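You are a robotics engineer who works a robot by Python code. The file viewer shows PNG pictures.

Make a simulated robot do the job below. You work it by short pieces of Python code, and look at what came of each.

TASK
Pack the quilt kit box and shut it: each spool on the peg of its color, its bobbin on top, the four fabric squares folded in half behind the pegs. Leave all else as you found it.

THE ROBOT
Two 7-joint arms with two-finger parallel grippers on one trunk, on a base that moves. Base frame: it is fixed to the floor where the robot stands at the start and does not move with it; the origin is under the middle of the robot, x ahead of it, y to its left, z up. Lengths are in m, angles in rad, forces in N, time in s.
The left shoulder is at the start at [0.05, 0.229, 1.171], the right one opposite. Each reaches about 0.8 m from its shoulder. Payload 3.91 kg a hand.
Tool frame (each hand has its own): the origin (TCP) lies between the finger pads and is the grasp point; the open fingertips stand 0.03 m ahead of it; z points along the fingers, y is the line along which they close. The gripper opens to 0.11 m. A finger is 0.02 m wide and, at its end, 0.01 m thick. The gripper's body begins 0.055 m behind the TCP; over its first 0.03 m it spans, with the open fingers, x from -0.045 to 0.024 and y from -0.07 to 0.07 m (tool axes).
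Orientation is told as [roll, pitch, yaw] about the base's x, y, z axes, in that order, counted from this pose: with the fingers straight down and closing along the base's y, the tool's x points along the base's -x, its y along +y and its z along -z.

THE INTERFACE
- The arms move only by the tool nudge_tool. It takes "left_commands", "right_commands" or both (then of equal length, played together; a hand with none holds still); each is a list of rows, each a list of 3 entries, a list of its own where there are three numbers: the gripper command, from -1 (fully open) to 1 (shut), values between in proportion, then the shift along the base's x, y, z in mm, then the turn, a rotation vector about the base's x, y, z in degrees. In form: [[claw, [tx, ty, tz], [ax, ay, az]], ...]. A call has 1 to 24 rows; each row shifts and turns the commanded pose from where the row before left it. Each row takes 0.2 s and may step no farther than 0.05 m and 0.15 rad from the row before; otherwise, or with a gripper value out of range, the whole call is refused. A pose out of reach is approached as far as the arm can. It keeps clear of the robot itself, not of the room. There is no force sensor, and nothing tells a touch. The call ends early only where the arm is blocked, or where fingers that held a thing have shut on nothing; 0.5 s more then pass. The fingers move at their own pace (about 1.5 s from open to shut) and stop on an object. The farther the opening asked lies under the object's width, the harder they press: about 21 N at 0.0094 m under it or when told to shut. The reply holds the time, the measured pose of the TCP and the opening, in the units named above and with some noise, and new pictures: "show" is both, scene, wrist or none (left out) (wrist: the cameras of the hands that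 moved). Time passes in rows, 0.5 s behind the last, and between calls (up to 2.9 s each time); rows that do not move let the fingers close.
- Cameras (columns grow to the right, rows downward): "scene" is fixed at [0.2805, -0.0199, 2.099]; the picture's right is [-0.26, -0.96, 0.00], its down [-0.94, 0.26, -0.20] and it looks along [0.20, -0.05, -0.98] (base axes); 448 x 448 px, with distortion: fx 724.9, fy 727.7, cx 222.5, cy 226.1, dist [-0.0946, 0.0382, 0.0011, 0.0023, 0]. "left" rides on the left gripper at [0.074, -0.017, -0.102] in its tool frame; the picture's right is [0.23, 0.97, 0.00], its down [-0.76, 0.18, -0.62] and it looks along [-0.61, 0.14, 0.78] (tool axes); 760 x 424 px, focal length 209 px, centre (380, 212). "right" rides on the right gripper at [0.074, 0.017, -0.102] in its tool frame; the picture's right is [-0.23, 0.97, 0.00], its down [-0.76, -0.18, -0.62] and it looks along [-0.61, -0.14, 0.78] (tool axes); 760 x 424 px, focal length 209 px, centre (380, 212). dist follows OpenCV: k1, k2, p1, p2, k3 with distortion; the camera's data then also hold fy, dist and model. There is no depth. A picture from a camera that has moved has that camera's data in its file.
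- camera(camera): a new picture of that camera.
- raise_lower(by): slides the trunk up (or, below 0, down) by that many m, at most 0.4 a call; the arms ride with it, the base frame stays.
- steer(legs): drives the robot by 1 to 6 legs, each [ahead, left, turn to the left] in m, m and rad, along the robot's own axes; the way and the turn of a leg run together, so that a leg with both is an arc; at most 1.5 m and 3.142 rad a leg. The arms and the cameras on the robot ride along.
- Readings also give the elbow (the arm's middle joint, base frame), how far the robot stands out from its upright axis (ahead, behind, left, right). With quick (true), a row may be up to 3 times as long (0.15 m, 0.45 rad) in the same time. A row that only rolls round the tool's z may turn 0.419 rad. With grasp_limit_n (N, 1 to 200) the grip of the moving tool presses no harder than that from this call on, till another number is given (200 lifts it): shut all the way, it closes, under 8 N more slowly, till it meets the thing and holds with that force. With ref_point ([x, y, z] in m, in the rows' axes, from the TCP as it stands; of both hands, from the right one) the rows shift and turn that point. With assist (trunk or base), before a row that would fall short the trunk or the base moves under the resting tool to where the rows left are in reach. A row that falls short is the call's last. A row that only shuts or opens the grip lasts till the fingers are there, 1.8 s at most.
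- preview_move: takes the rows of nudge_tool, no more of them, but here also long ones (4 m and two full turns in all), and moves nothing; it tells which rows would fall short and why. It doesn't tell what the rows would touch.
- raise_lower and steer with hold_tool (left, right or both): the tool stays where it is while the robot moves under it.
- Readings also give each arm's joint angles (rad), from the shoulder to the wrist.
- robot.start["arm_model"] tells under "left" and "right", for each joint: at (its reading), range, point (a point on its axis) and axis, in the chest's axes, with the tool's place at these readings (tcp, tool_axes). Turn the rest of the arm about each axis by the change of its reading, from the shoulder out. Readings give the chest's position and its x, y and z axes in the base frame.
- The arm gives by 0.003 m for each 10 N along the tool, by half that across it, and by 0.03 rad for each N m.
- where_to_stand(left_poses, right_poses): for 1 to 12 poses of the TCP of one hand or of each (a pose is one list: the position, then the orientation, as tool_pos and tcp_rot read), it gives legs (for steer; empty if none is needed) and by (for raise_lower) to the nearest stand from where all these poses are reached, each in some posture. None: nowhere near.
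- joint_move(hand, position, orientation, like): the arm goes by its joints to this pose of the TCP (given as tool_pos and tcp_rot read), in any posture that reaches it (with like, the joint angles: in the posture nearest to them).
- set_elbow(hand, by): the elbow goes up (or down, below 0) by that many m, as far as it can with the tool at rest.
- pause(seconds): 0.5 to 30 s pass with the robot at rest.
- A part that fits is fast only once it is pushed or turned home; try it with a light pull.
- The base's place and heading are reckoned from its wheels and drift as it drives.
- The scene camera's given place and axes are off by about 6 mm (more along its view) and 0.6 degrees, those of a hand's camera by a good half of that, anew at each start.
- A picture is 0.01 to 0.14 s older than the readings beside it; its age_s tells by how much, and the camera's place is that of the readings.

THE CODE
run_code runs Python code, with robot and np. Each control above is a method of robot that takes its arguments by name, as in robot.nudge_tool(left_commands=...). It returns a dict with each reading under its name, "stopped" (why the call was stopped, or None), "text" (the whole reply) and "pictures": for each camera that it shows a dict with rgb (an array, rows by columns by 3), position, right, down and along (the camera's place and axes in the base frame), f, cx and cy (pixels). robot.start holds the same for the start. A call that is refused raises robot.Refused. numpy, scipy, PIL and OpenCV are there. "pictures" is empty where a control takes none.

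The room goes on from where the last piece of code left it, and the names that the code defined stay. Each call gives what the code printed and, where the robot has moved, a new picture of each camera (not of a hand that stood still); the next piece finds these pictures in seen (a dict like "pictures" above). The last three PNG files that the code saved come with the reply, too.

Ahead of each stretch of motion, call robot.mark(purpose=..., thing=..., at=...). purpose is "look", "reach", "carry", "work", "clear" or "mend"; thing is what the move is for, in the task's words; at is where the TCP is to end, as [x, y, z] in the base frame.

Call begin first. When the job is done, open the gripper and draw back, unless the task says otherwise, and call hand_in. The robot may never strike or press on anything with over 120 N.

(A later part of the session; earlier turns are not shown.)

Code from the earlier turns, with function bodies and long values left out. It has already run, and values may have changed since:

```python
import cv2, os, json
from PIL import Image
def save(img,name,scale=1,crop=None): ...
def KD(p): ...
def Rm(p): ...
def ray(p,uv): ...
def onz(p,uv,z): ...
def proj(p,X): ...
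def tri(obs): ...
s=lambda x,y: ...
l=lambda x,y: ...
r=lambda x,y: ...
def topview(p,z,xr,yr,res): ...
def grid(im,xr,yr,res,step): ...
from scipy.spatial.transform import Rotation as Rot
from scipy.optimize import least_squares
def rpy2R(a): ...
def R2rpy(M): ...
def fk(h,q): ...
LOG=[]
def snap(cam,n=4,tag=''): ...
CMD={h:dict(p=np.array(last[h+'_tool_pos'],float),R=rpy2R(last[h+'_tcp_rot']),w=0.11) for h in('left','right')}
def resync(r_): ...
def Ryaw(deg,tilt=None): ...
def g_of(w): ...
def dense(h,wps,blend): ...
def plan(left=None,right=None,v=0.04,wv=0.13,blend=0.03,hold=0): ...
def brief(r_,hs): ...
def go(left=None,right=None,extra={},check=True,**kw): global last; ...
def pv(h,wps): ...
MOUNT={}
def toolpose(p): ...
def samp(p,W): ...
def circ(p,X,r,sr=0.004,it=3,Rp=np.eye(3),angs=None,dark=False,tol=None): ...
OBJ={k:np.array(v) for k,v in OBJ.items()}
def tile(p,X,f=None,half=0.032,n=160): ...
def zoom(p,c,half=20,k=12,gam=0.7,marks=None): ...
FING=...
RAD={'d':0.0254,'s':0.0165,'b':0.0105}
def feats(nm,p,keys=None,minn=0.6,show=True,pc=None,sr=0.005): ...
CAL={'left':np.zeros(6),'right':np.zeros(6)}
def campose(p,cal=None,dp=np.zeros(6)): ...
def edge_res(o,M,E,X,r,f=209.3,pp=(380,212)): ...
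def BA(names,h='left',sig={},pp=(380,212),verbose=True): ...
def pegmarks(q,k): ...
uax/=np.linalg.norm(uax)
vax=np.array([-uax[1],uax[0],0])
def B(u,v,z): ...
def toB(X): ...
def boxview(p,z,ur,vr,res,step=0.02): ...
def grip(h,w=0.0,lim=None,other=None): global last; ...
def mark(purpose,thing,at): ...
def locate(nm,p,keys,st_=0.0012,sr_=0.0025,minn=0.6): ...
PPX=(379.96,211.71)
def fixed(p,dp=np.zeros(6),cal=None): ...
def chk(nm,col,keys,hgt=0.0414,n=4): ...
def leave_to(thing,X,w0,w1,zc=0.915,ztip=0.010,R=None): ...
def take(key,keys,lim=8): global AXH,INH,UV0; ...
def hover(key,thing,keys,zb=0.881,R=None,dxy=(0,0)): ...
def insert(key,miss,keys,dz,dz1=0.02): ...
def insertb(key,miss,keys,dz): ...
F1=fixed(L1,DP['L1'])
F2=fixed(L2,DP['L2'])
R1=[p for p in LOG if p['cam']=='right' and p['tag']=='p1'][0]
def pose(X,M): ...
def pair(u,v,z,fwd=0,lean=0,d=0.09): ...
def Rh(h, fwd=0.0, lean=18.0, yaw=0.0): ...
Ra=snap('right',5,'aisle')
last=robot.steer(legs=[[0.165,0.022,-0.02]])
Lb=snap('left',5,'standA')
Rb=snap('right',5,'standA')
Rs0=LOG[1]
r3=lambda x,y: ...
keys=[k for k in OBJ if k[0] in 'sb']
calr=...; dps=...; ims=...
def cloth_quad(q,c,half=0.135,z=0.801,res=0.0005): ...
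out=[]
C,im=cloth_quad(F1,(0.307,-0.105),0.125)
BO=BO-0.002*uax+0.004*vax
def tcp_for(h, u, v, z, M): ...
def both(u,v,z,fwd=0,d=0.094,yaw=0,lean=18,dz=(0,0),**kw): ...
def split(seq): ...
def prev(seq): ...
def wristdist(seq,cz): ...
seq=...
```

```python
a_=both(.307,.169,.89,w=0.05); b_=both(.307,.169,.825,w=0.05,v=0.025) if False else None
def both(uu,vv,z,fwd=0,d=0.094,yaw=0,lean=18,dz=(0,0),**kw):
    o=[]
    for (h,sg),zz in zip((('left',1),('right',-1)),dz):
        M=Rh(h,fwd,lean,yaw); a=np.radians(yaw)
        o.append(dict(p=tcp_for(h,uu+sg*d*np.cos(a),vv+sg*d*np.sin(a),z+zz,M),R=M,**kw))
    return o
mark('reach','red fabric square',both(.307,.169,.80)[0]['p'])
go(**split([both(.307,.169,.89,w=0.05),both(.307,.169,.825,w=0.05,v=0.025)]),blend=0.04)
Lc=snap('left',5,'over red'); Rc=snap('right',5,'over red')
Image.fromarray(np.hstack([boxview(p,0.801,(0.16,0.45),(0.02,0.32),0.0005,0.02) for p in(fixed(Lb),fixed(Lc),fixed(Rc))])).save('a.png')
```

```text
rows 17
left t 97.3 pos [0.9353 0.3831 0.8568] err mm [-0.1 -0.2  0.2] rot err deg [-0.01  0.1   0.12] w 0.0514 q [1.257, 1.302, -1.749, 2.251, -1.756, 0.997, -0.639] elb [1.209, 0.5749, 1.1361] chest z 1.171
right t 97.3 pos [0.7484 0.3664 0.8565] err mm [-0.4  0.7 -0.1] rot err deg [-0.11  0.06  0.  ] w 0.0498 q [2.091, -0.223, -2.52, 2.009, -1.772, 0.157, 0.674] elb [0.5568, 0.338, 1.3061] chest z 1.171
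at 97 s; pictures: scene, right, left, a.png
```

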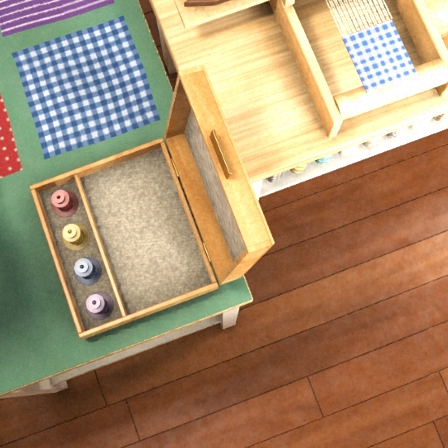

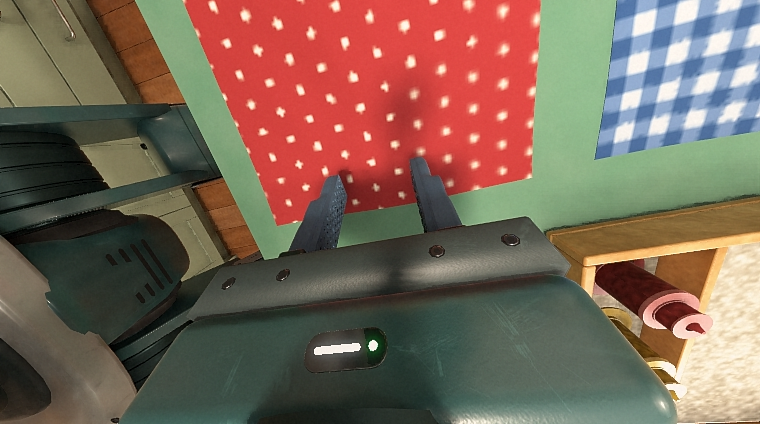

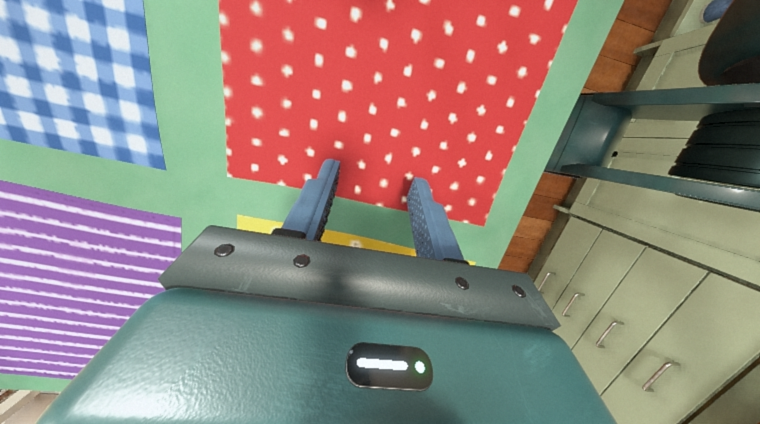

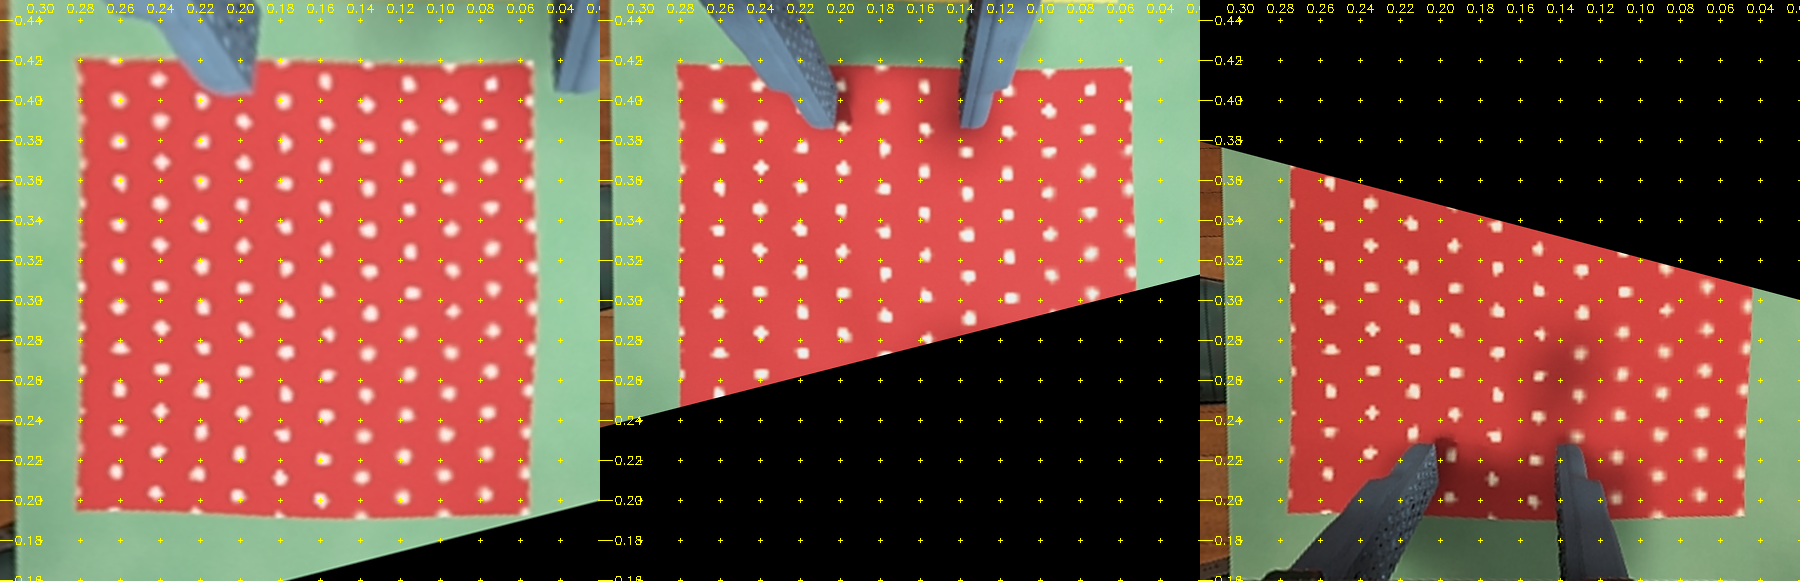

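```python
def dots(q,ur=(0.197,0.416),vr=(0.055,0.276),z=0.801,res=0.0004):
    im=boxview(q,z,ur,vr,res,0).astype(float)
    m=((im[...,1]>150)&(im[...,0]>170)&(im[...,0]>=im[...,1]-5)).astype(np.uint8)
    n,lab,stt,cen=cv2.connectedComponentsWithStats(m)
    ok=[i for i in range(1,n) if 60<stt[i,4]<450 and stt[i,0]>1 and stt[i,1]>1 and stt[i,0]+stt[i,2]<m.shape[1]-1 and stt[i,1]+stt[i,3]<m.shape[0]-1]
    return np.array([[ur[1]-cen[i,1]*res,vr[1]-cen[i,0]*res] for i in ok])
def simfit(A,Bq,sh):
    pr=[(a,Bq[np.argmin(np.linalg.norm(Bq-a-sh,axis=1))]) for a in A]
    pr=[(a,b) for a,b in pr if np.linalg.norm(b-a-sh)<0.004]
    a=np.array([p[0] for p in pr]);b=np.array([p[1] for p in pr])
    for _ in range(3):
        za=a[:,0]+1j*a[:,1];zb=b[:,0]+1j*b[:,1]; k=np.vdot(za-za.mean(),zb-zb.mean())/np.vdot(za-za.mean(),za-za.mean())
        e=np.abs(zb-zb.mean()-k*(za-za.mean())); m=e<max(2.5*np.median(e),0.0003); a=a[m];b=b[m]
    return len(a),abs(k),np.degrees(np.angle(k)),(b.mean(0)-a.mean(0))*1000,np.median(e)*1000
D2=dots(F2); Db=dots(fixed(Lb)); Dl=dots(fixed(Lc)); Dr=dots(fixed(Rc),vr=(0.05,0.272))
print('L2',simfit(Db,D2,np.array([0.002,-0.004])),F2['position'][2])
for nm,D,sh,p in(('left',Dl,(-.002,0),Lc),('right',Dr,(-.001,-.006),Rc)):
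    o=simfit(Db,D,np.array(sh)); hc=fixed(p)['position'][2]-0.801; print(nm,o,hc,'cloth z as this hand tells it',0.801+hc*(1-1/o[1]))
Image.fromarray(np.hstack([zoom(Rc,(338,185),25),zoom(Rc,(420,168),25)])).save('a.png')
```

```text
L2 (96, np.float64(1.0037716885467625), np.float64(-0.6044123929381169), array([ 3.1367, -3.7771]), np.float64(0.16348505785186318)) 1.101014691401738
left (59, np.float64(0.9979148035412293), np.float64(0.021035263150593467), array([-2.5604,  0.425 ]), np.float64(0.09070587648443276)) 0.1746429893081074 cloth z as this hand tells it 0.8006350741149825
right (57, np.float64(1.0078338936779347), np.float64(0.34931843835197207), array([-0.1652, -5.9129]), np.float64(0.17783011617860384)) 0.17707447761364692 cloth z as this hand tells it 0.8023764000589808
at 97 s; pictures: a.png
```

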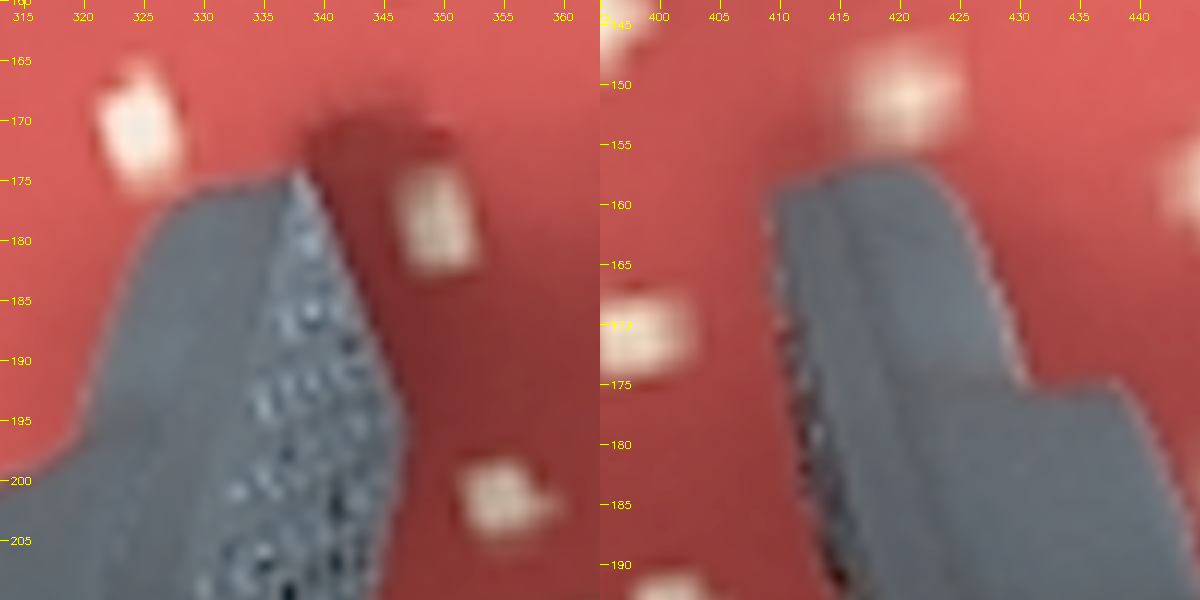

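```python
t,M=MOUNT['right']; c=CAL['right']; M=Rot.from_rotvec(c[3:]).as_matrix()@M
for X,uv in [((.01,-.0249,.03),(338.0,174.2)),((-.01,-.0249,.03),(346.8,196)),((.01,.0249,.03),(409.,158.5))]:
    cc=(np.array(X)-t-c[:3])@M; print(cc[:2]/cc[2]*209.3+np.array([380,211.7])-uv)
def two(L_,R_,fwd=0,yaw=0,**kw):
    o=[]
    for h,X in(('left',L_),('right',R_)):
        M=Rh(h,fwd,18,yaw); o.append(dict(p=tcp_for(h,*X,M),R=M,**kw))
    return o
PL=np.array([0.399,0.168,0.799]); PR=np.array([0.213,0.162,0.8007])
mark('reach','red fabric square',two(PL,PR)[0]['p'])
go(**split([two(PL+[0,0,.008],PR+[0,0,.008],v=0.012),two(PL,PR,v=0.005)]),blend=0,extra=dict(grasp_limit_n=200))
```

```text
[0.4671 0.2443]
[0.8799 1.2123]
[-1.081   0.3456]
rows 5
left t 99.1 pos [0.9332 0.3801 0.8342] err mm [-0.4 -2.   3.6] rot err deg [-0.25  0.37  0.13] w 0.0489 q [1.213, 1.267, -1.772, 2.206, -1.798, 0.942, -0.641] elb [1.206, 0.5671, 1.1271] chest z 1.1698
right t 99.1 pos [0.7488 0.3594 0.8351] err mm [-0.6  0.7  2.8] rot err deg [-0.39  0.03  0.09] w 0.0494 q [1.944, -0.127, -2.473, 1.957, -1.808, 0.29, 0.583] elb [0.5309, 0.312, 1.2672] chest z 1.1698
at 99 s; pictures: scene, right, left
```

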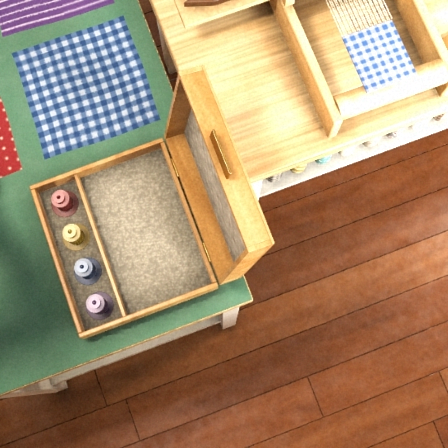

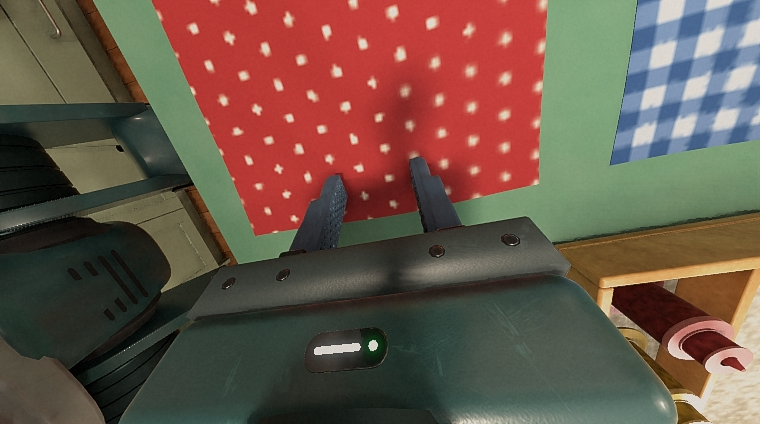

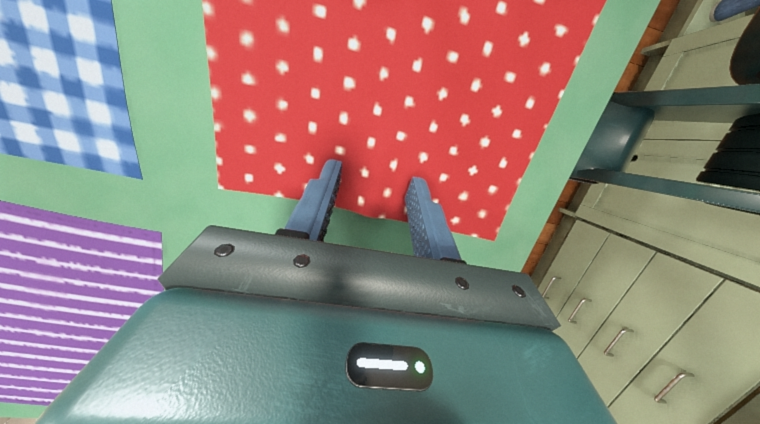

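```python
mark('work','red fabric square',CMD['left']['p'])
grip('left',0.0,200,other='right')
Ld=snap('left',3,'pinched red'); Rd=snap('right',3,'pinched red')
Image.fromarray(np.hstack([zoom(Ld,(375,150),110,4),zoom(Rd,(380,150),110,4)])).save('a.png')
```

```text
left t 104.3 pos [0.9325 0.3828 0.8342] err mm [-1.1  0.7  3.6] rot err deg [-0.12  0.09  0.04] w 0.0064 q [1.211, 1.267, -1.772, 2.215, -1.808, 0.948, -0.628] elb [1.206, 0.5671, 1.1271] chest z 1.1697
right t 104.3 pos [0.7495 0.3594 0.8351] err mm [0.1 0.7 2.8] rot err deg [-0.1  -0.12  0.06] w 0.0022 q [1.946, -0.131, -2.478, 1.953, -1.785, 0.276, 0.565] elb [0.5321, 0.3128, 1.2671] chest z 1.1697
at 104 s; pictures: scene, right, left, a.png
```

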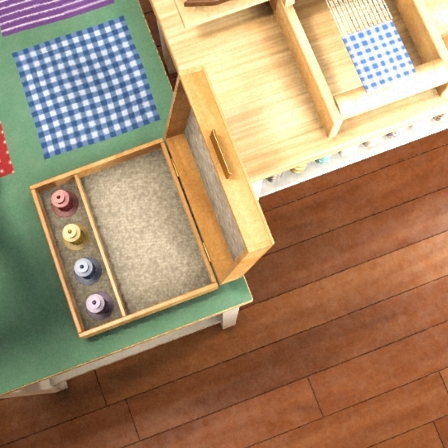

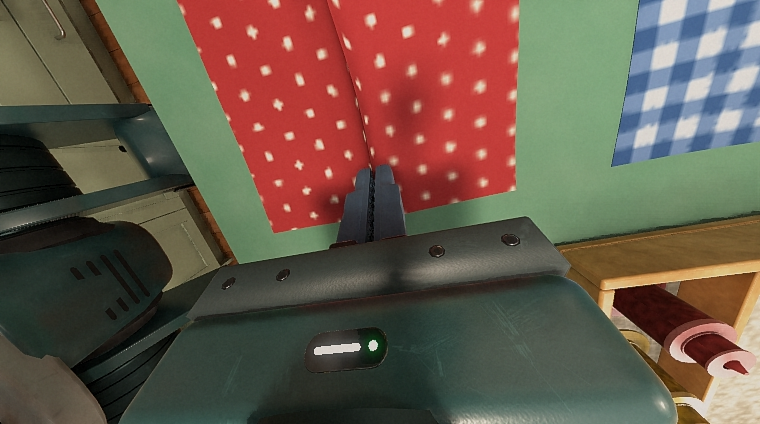

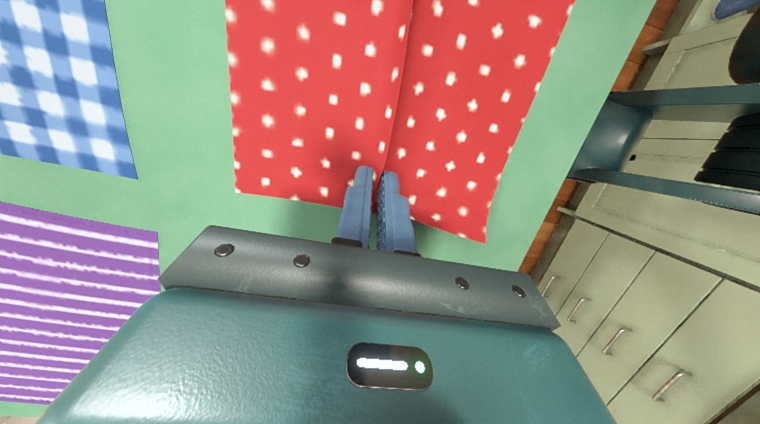

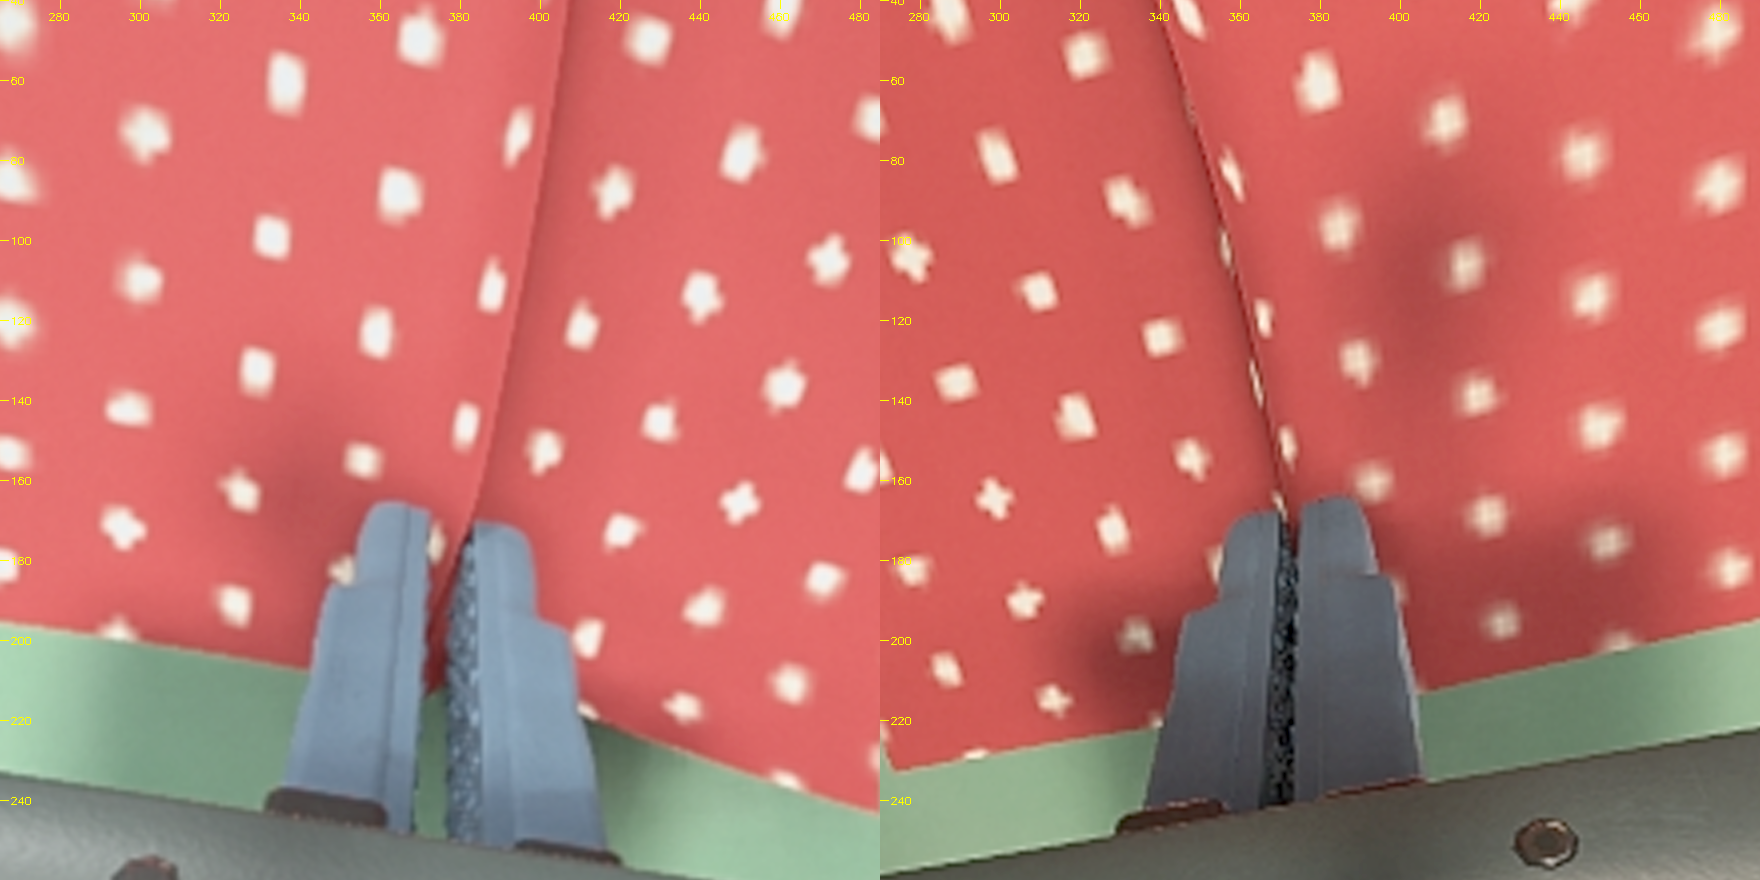

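```python
mark('work','red fabric square',two(PL+[0,0,.14],PR+[0,0,.14])[0]['p'])
go(**split([two(PL+[-.001,0,.03],PR+[.001,0,.03],v=0.012),two(PL+[-.002,0,.14],PR+[.002,0,.14],v=0.025)]),blend=0)
Le=snap('left',3,'lifted red'); Re=snap('right',3,'lifted red')
Image.fromarray(np.hstack([zoom(Le,(375,130),130,3),zoom(Re,(380,130),130,3)])).save('a.png')
```

```text
rows 8
left t 107.1 pos [0.9317 0.3821 0.971 ] err mm [0.1 0.2 0.4] rot err deg [-0.09 -0.19  0.04] w 0.002 q [1.499, 1.367, -1.573, 2.37, -1.461, 1.271, -0.599] elb [1.2129, 0.5881, 1.1649] chest z 1.1708
right t 107.1 pos [0.7514 0.3586 0.9717] err mm [-0.  -0.3 -0.6] rot err deg [0.26 0.15 0.13] w 0.002 q [2.128, 0.148, -2.136, 2.075, -1.265, 0.623, 0.11] elb [0.4481, 0.327, 1.3249] chest z 1.1708
at 107 s; pictures: scene, right, left, a.png
```

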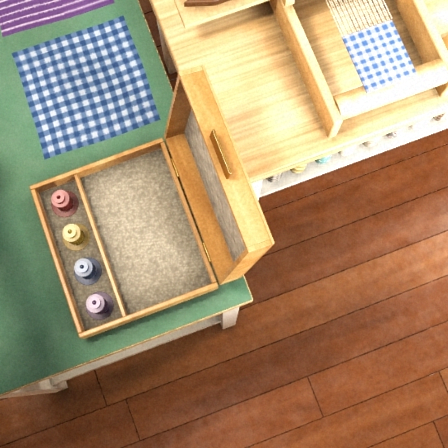

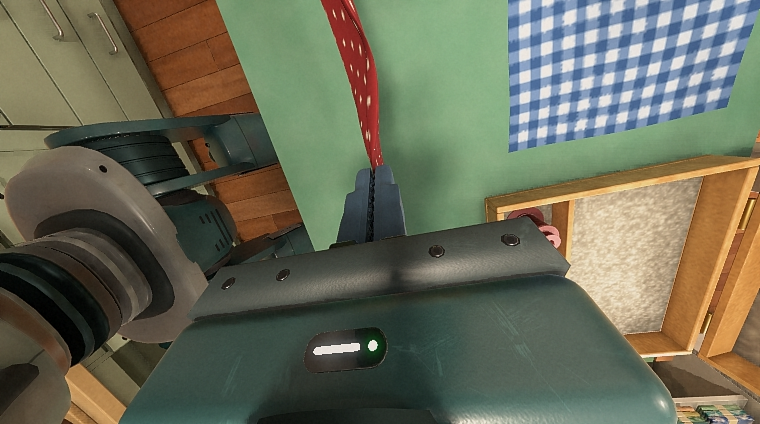

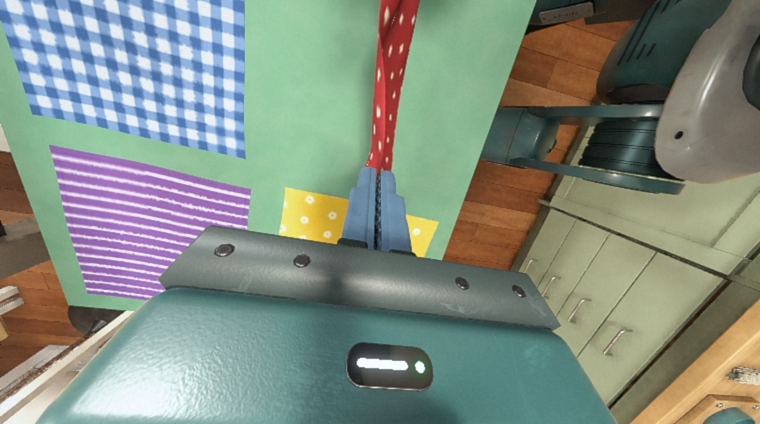

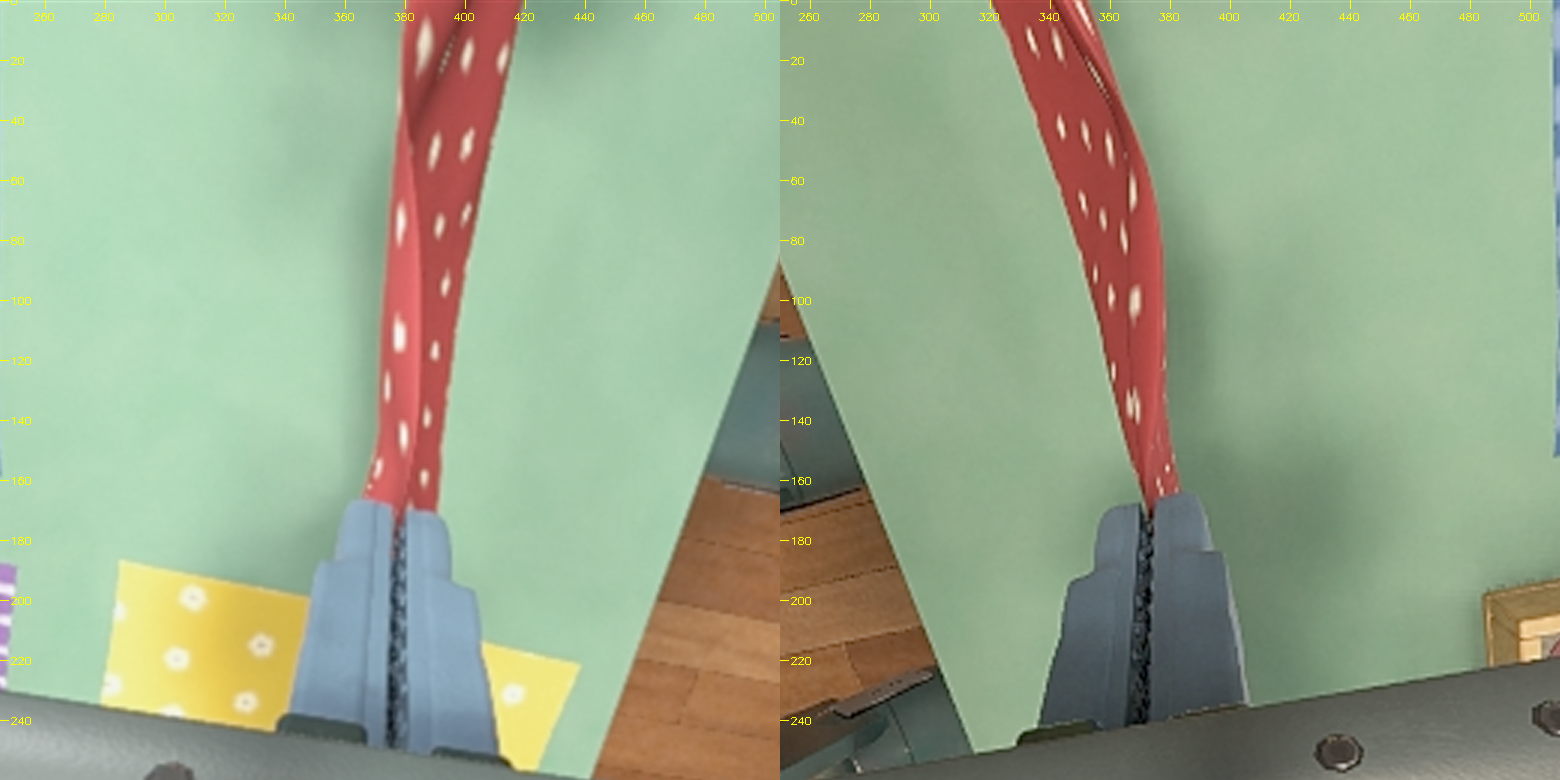

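```python
t,M=MOUNT['left']; c=CAL['left']; M=Rot.from_rotvec(c[3:]).as_matrix()@M; o=t+c[:3]
def bp(uv,x):
    d=M@np.r_[(np.array(uv)-PPX)/209.3,1]; return o+d*(x-o[0])/d[0]
for uv in[(320,159),(311,176),(300,178),(276,226)]: print('finger',bp(uv,0.01))
for uv in[(207,226),(160,281),(527,274),(558,328)]: print('body',bp(uv,0.024))
def handpts(w):
    P=[]
    for z in np.linspace(-0.055,0.03,18):
        th=0.011 if z>0.010 else 0.019 if z>-0.02 else 0.022
        for x in(-.01,0,.01):
            for sg in(-1,1): P+=[(x,sg*w/2,z),(x,sg*(w/2+th),z)]
    for z in(-0.055,-0.07,-0.085,-0.11,-0.14):
        for x in np.linspace(-0.045,0.024,8):
            for y in np.linspace(-.07,.07,15): P.append((x,y,z))
    return np.array(P)
def sdbox(P,lo,hi):
    c=(np.array(lo)+hi)/2; e=(np.array(hi)-lo)/2; q=np.abs(P-c)-e
    return np.linalg.norm(q.clip(0),axis=1)+q.max(1).clip(None,0)
LIDA=np.radians(100)
def clear(p,M,w,lid=True):
    W=handpts(w)@M.T+p-BO; P=np.stack([W@uax,W@vax,W[:,2]],1); D={}
    D['divider']=sdbox(P,(-.14,-.041,.8),(.14,-.035,.846)).min()
    D['back']=sdbox(P,(-.14,-.207,.8),(.14,-.199,.846)).min()
    D['front']=sdbox(P,(-.14,.037,.8),(.14,.045,.846)).min()
    D['side']=min(sdbox(P,(.135,-.207,.8),(.143,.045,.846)).min(),sdbox(P,(-.143,-.207,.8),(-.135,.045,.846)).min())
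    D['spool']=min(min(sdbox(P,(u-.016,-.016,.8),(u+.016,.016,.855)).min(),sdbox(P,(u-.01,-.01,.8),(u+.01,.01,.873)).min()) for u in(-.098,-.033,.033,.098))
    if lid:
        dv,dz=P[:,1]+.207,P[:,2]-.846; Q=np.stack([P[:,0],dv*np.cos(LIDA)+dz*np.sin(LIDA),-dv*np.sin(LIDA)+dz*np.cos(LIDA)],1)
        D['lid']=sdbox(Q,(-.143,0,0),(.143,.255,.045)).min()
    k=min(D,key=D.get); return k,round(D[k]*1000,1)
def pairB(vv,z,fwd,d=0.091,uu=0,off=np.zeros((2,3)),**kw): return two(np.array([uu+d,vv,z])+off[0],np.array([uu-d,vv,z])+off[1],fwd,**kw)
for vv,z,f,w in[(-.16,.99,25,0),(-.188,.93,30,0),(-.188,.91,30,0),(-.165,.897,30,0),(-.125,.857,22,0),(-.085,.817,12,0),(-.085,.817,15,0),(-.085,.817,12,.02),(-.075,.825,12,.02),(-.065,.84,12,.02),(-.06,.87,12,.02)]:
    s_=pairB(vv,z,f); print(vv,z,f,w,[clear(x['p'],x['R'],w) for x in s_])
```

```text
finger [ 0.01   -0.0383  0.0267]
finger [ 0.01   -0.0383  0.0042]
finger [ 0.01   -0.0431 -0.    ]
finger [ 0.01   -0.0413 -0.0382]
body [ 0.024  -0.0526 -0.056 ]
body [ 0.024  -0.0516 -0.0738]
body [ 0.024   0.0528 -0.0553]
body [ 0.024   0.0515 -0.0738]
-0.16 0.99 25 0 [('lid', np.float64(54.6)), ('lid', np.float64(54.6))]
-0.188 0.93 30 0 [('lid', np.float64(24.9)), ('lid', np.float64(24.9))]
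-0.188 0.91 30 0 [('lid', np.float64(21.4)), ('lid', np.float64(21.4))]
-0.165 0.897 30 0 [('lid', np.float64(41.8)), ('lid', np.float64(41.8))]
-0.125 0.857 22 0 [('spool', np.float64(39.4)), ('spool', np.float64(39.4))]
-0.085 0.817 12 0 [('spool', np.float64(11.1)), ('spool', np.float64(11.1))]
-0.085 0.817 15 0 [('spool', np.float64(7.3)), ('spool', np.float64(7.3))]
-0.085 0.817 12 0.02 [('divider', np.float64(8.0)), ('divider', np.float64(8.0))]
-0.075 0.825 12 0.02 [('divider', np.float64(0.0)), ('divider', np.float64(0.0))]
-0.065 0.84 12 0.02 [('divider', np.float64(1.2)), ('divider', np.float64(1.2))]
-0.06 0.87 12 0.02 [('divider', np.float64(19.6)), ('divider', np.float64(19.6))]
at 107 s; pictures: none, as the robot has not moved
```

```python
def handpts(w):
    P=[]
    for z in np.linspace(-0.055,0.03,18):
        th=0.010 if z>0.006 else 0.015
        for x in(-.01,0,.01):
            for sg in(-1,1): P+=[(x,sg*w/2,z),(x,sg*(w/2+th),z)]
    for z in(-0.055,-0.07,-0.085,-0.11,-0.14):
        yy=max(0.055,w/2+0.017) if z>-0.08 else 0.06
        for x in np.linspace(-0.045,0.024,8):
            for y in np.linspace(-yy,yy,15): P.append((x,y,z))
    return np.array(P)
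OFF=np.array([[0.,0,0],[0.,-0.004,0.001]])
mark('carry','red fabric square',pairB(-.085,.817,18)[0]['p'])
seq=[pairB(0.10,1.0,5,uu=0.25,off=OFF),pairB(-0.12,1.0,25,uu=0.0,off=OFF),pairB(-0.178,0.935,30,off=OFF,v=0.02)]
go(**split(seq),v=0.035,blend=0.04)
Lf=snap('left',4,'red over box'); Rf=snap('right',4,'red over box')
Image.fromarray(np.hstack([boxview(p,0.846,(-0.17,0.17),(-0.25,0.07),0.0005,0.02) for p in(fixed(Lf),fixed(Rf))])).save('a.png')
```

```text
rows 18
left t 111.8 pos [0.6581 0.0241 0.9624] err mm [ 0.2 -0.4  0. ] rot err deg [-0.07  0.18 -0.14] w 0.002 q [1.491, 0.009, -1.614, 0.953, -1.862, 0.93, -0.623] elb [0.9201, 0.3321, 1.1439] chest z 1.1695
right t 111.8 pos [0.4773 0.003  0.964 ] err mm [-0.2 -0.5  0.6] rot err deg [0.07 0.07 0.29] w 0.002 q [1.766, 0.749, -2.077, 1.278, -1.199, 0.667, -1.276] elb [0.2769, 0.342, 1.207] chest z 1.1695
at 112 s; pictures: scene, right, left, a.png
```

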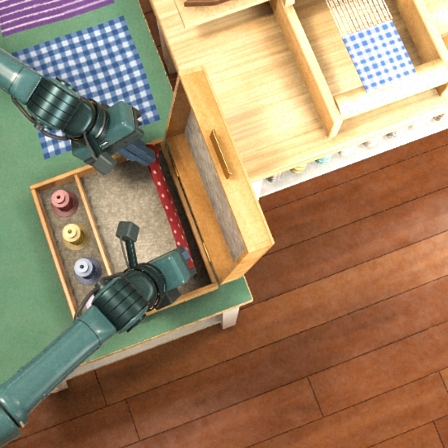

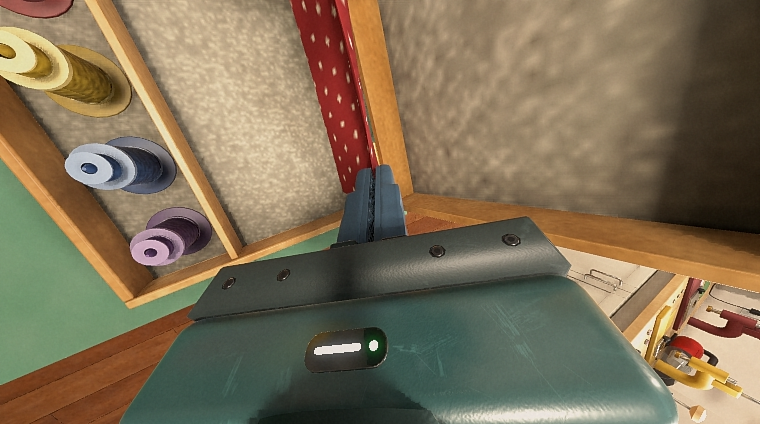

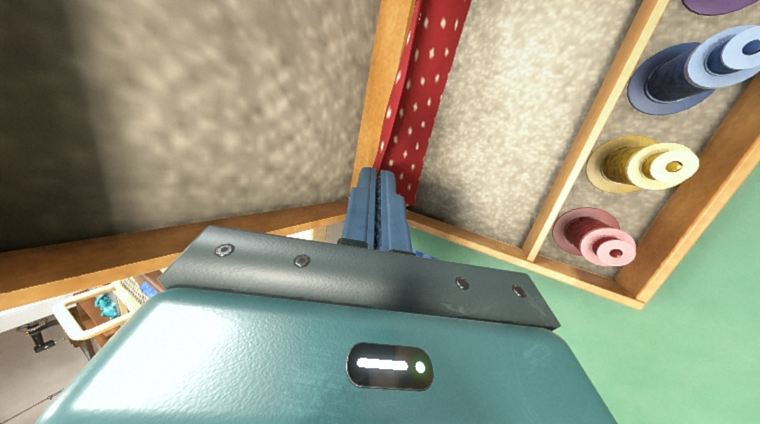

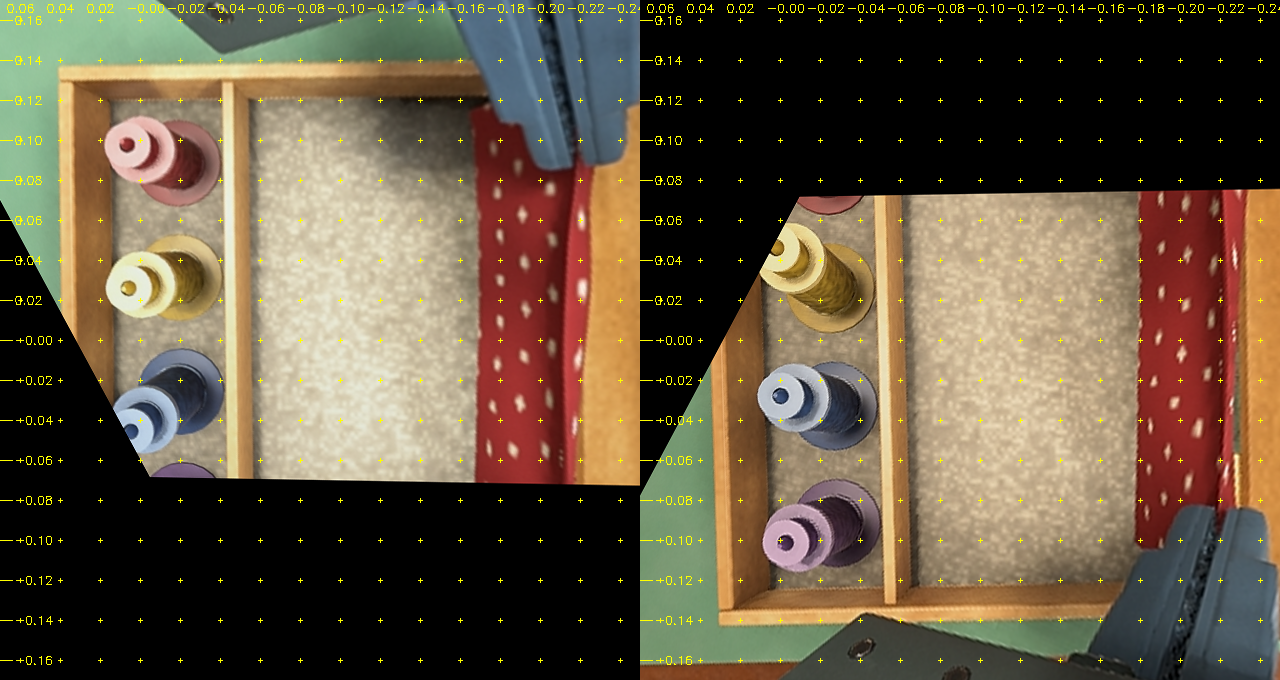

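```python
def boxoff(p,prior=(0,0),sr=0.006):
    q=fixed(p); o=[]
    for uu in(-.098,-.0327,.0327,.098):
        X=B(uu+prior[0],prior[1],0.8658); uv=proj(q,X)
        if not(15<uv[0]<745 and 15<uv[1]<290): continue
        f=circ(q,X,RAD['b'],sr=sr)
        if f and f['n']>0.7: o.append(np.r_[uu,(toB(f['X'])-[uu,0,0])[:2],f['r'],f['n']])
    return np.array(o)
print(boxoff(Lf,(-.004,-.004),0.004)); print(boxoff(Rf,(0,-.014),0.004))
OFF=np.array([[-0.003,-0.0045,0],[-0.001,-0.014,0.001]])
seq=[pairB(-0.191,0.912,30,off=OFF,v=0.015),pairB(-0.172,0.899,30,off=OFF,v=0.015),pairB(-0.125,0.864,25,off=OFF,v=0.018),pairB(-0.087,0.819,20,off=OFF,v=0.015)]
print([clear(x['p'],x['R'],0) for x in pairB(-0.087,0.819,20)],[clear(x['p'],x['R'],0) for x in pairB(-0.191,0.912,30)])
go(**split(seq),blend=0.008)
Lg=snap('left',4,'red laid'); Rg=snap('right',4,'red laid')
Image.fromarray(np.hstack([boxview(p,0.813,(-0.17,0.17),(-0.25,0.07),0.0005,0.02) for p in(fixed(Lg),fixed(Rg))])).save('a.png')
```

```text
[[ 0.0327 -0.0044 -0.0047  0.0104  0.875 ]
 [ 0.098  -0.0044 -0.0041  0.0104  0.8889]]
[[-0.098   0.0007 -0.013   0.0105  0.9167]
 [-0.0327  0.0026 -0.0107  0.0106  0.875 ]]
[('spool', np.float64(6.7)), ('spool', np.float64(6.7))] [('lid', np.float64(19.6)), ('lid', np.float64(19.6))]
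rows 12
left t 114.8 pos [0.6473 0.1047 0.8498] err mm [ 0.1 -0.6  1.1] rot err deg [-0.25  0.03  0.06] w 0.002 q [1.342, 0.066, -1.728, 1.15, -1.92, 0.892, -0.417] elb [0.9372, 0.341, 1.0948] chest z 1.1688
right t 114.8 pos [0.469  0.0783 0.8504] err mm [-0.4 -0.7  0.7] rot err deg [-0.13 -0.05 -0.04] w 0.002 q [1.644, 0.805, -2.189, 1.426, -1.262, 0.567, -1.173] elb [0.2619, 0.3499, 1.174] chest z 1.1688
at 115 s; pictures: scene, right, left, a.png
```

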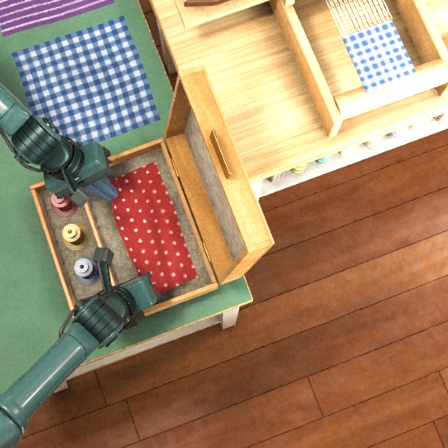

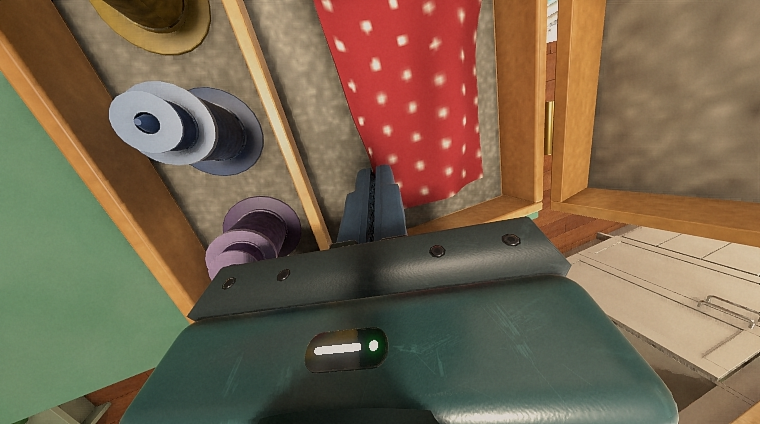

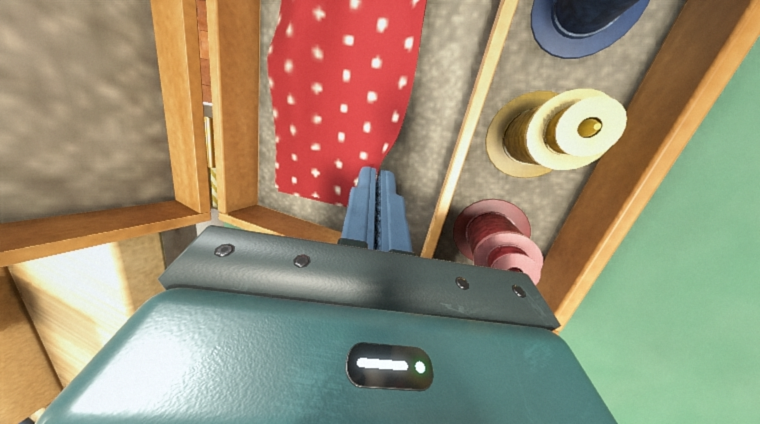

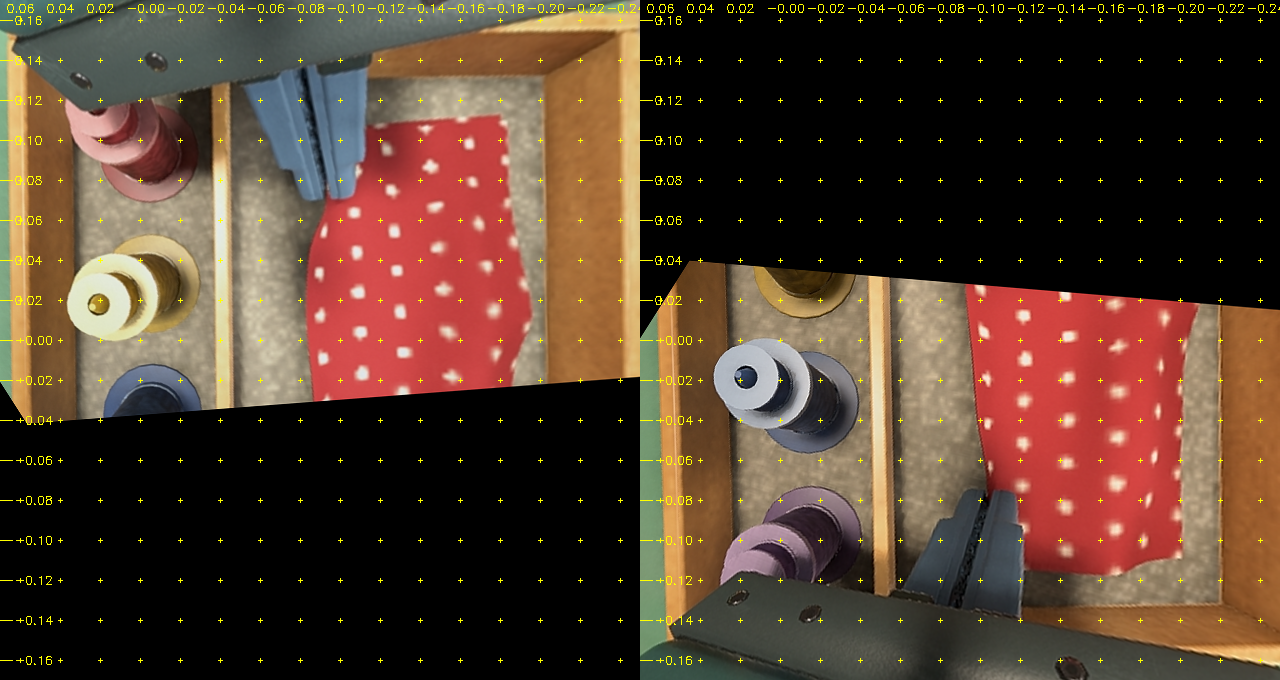

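```python
Sg=snap('scene',8,'red laid')
Image.fromarray(np.hstack([zoom(Lg,(345,115),115,4,1.0),zoom(Rg,(410,115),115,4,1.0)])).save('a.png')
Image.fromarray(zoom(Sg,(152,232),80,6,1.0)).save('b.png')
```

```text
at 115 s; pictures: a.png, b.png
```

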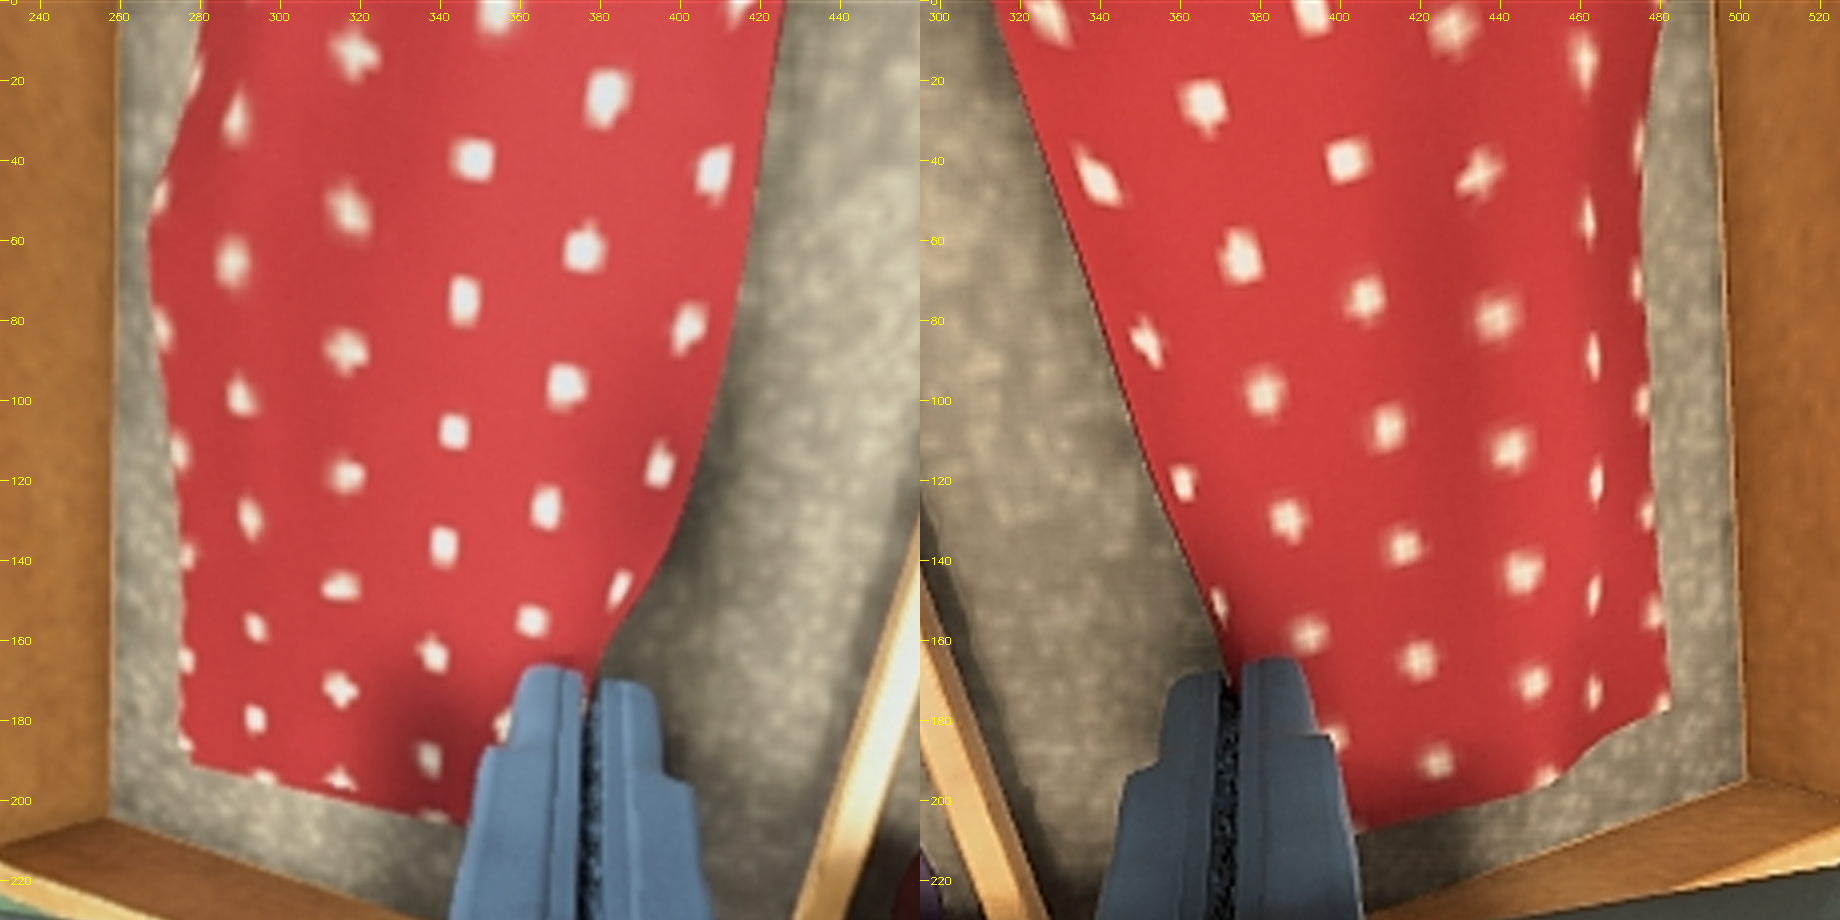

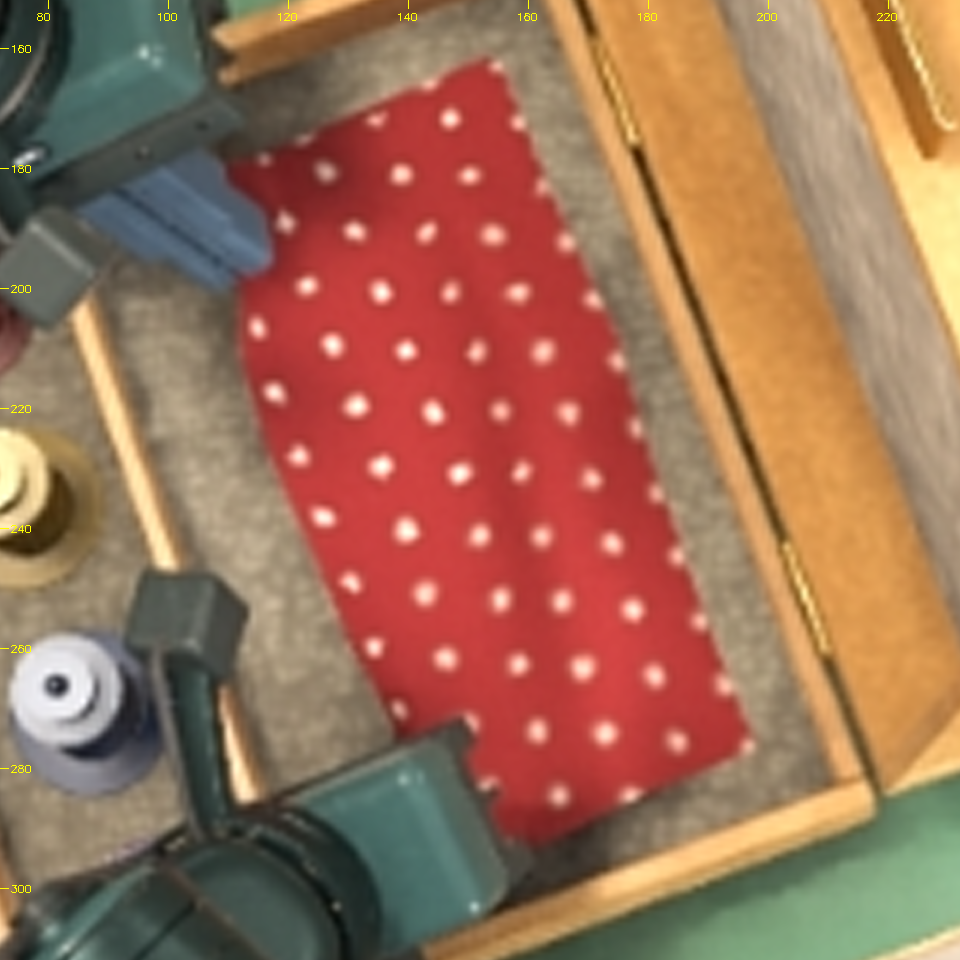

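```python
Ds=np.sort(Db[np.abs(Db[:,1]-0.156)<0.005][:,0]); sp=np.diff(Ds).mean(); print('dot pitch',sp)
def rowprof(q,rows,x0,y0,k,off):
    for r__ in rows:
        uv=[(x0+x/k,y0+y/k) for x,y in r__]; z=0.82
        for _ in range(4):
            P=np.array([toB(onz(q,p,z)) for p in uv]); s_=np.linalg.norm(np.diff(P,axis=0),axis=1).mean(); z=q['position'][2]-(q['position'][2]-z)*sp/s_
        print('u %.3f v %.4f z %.4f'%(P[:,0].mean()-off[0],P[:,1].mean()-off[1],z))
print('right'); rowprof(fixed(Rg),[[(179,184),(227,342),(263,484)],[(284,104),(321,257),(345,395),(368,522)],[(426,160),(447,299),(469,426),(485,548)],[(559,173),(576,317),(591,449),(603,573)],[(665,57),(668,218),(673,357),(676,482),(674,595)],[(719,150),(718,282),(724,402),(728,512),(735,613)]],295,0,4,OFF[1])
print('left'); rowprof(fixed(Lg),[[(714,172),(690,327),(660,465)],[(607,96),(584,250),(566,386),(547,507)],[(474,160),(464,300),(454,431),(443,546)],[(354,55),(348,212),(346,350),(346,474)],[(236,118),(233,262),(241,398),(250,516)],[(161,195),(163,328),(181,452),(188,555)]],230,0,4,OFF[0])
print('hanging, left'); 
Image.fromarray(np.hstack([zoom(Lf,(410,110),110,4,.7),zoom(Rf,(340,110),110,4,.7)])).save('a.png')
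```

```text
dot pitch 0.02098045612406846
right
u -0.021 v -0.0861 z 0.8258
u -0.020 v -0.1067 z 0.8164
u -0.029 v -0.1293 z 0.8145
u -0.038 v -0.1460 z 0.8269
u -0.036 v -0.1639 z 0.8270
u -0.044 v -0.1856 z 0.8132
left
u 0.015 v -0.0855 z 0.8136
u 0.016 v -0.1072 z 0.8069
u 0.027 v -0.1275 z 0.8074
u 0.018 v -0.1459 z 0.8163
u 0.030 v -0.1650 z 0.8189
u 0.041 v -0.1838 z 0.8132
hanging, left
at 115 s; pictures: a.png
```

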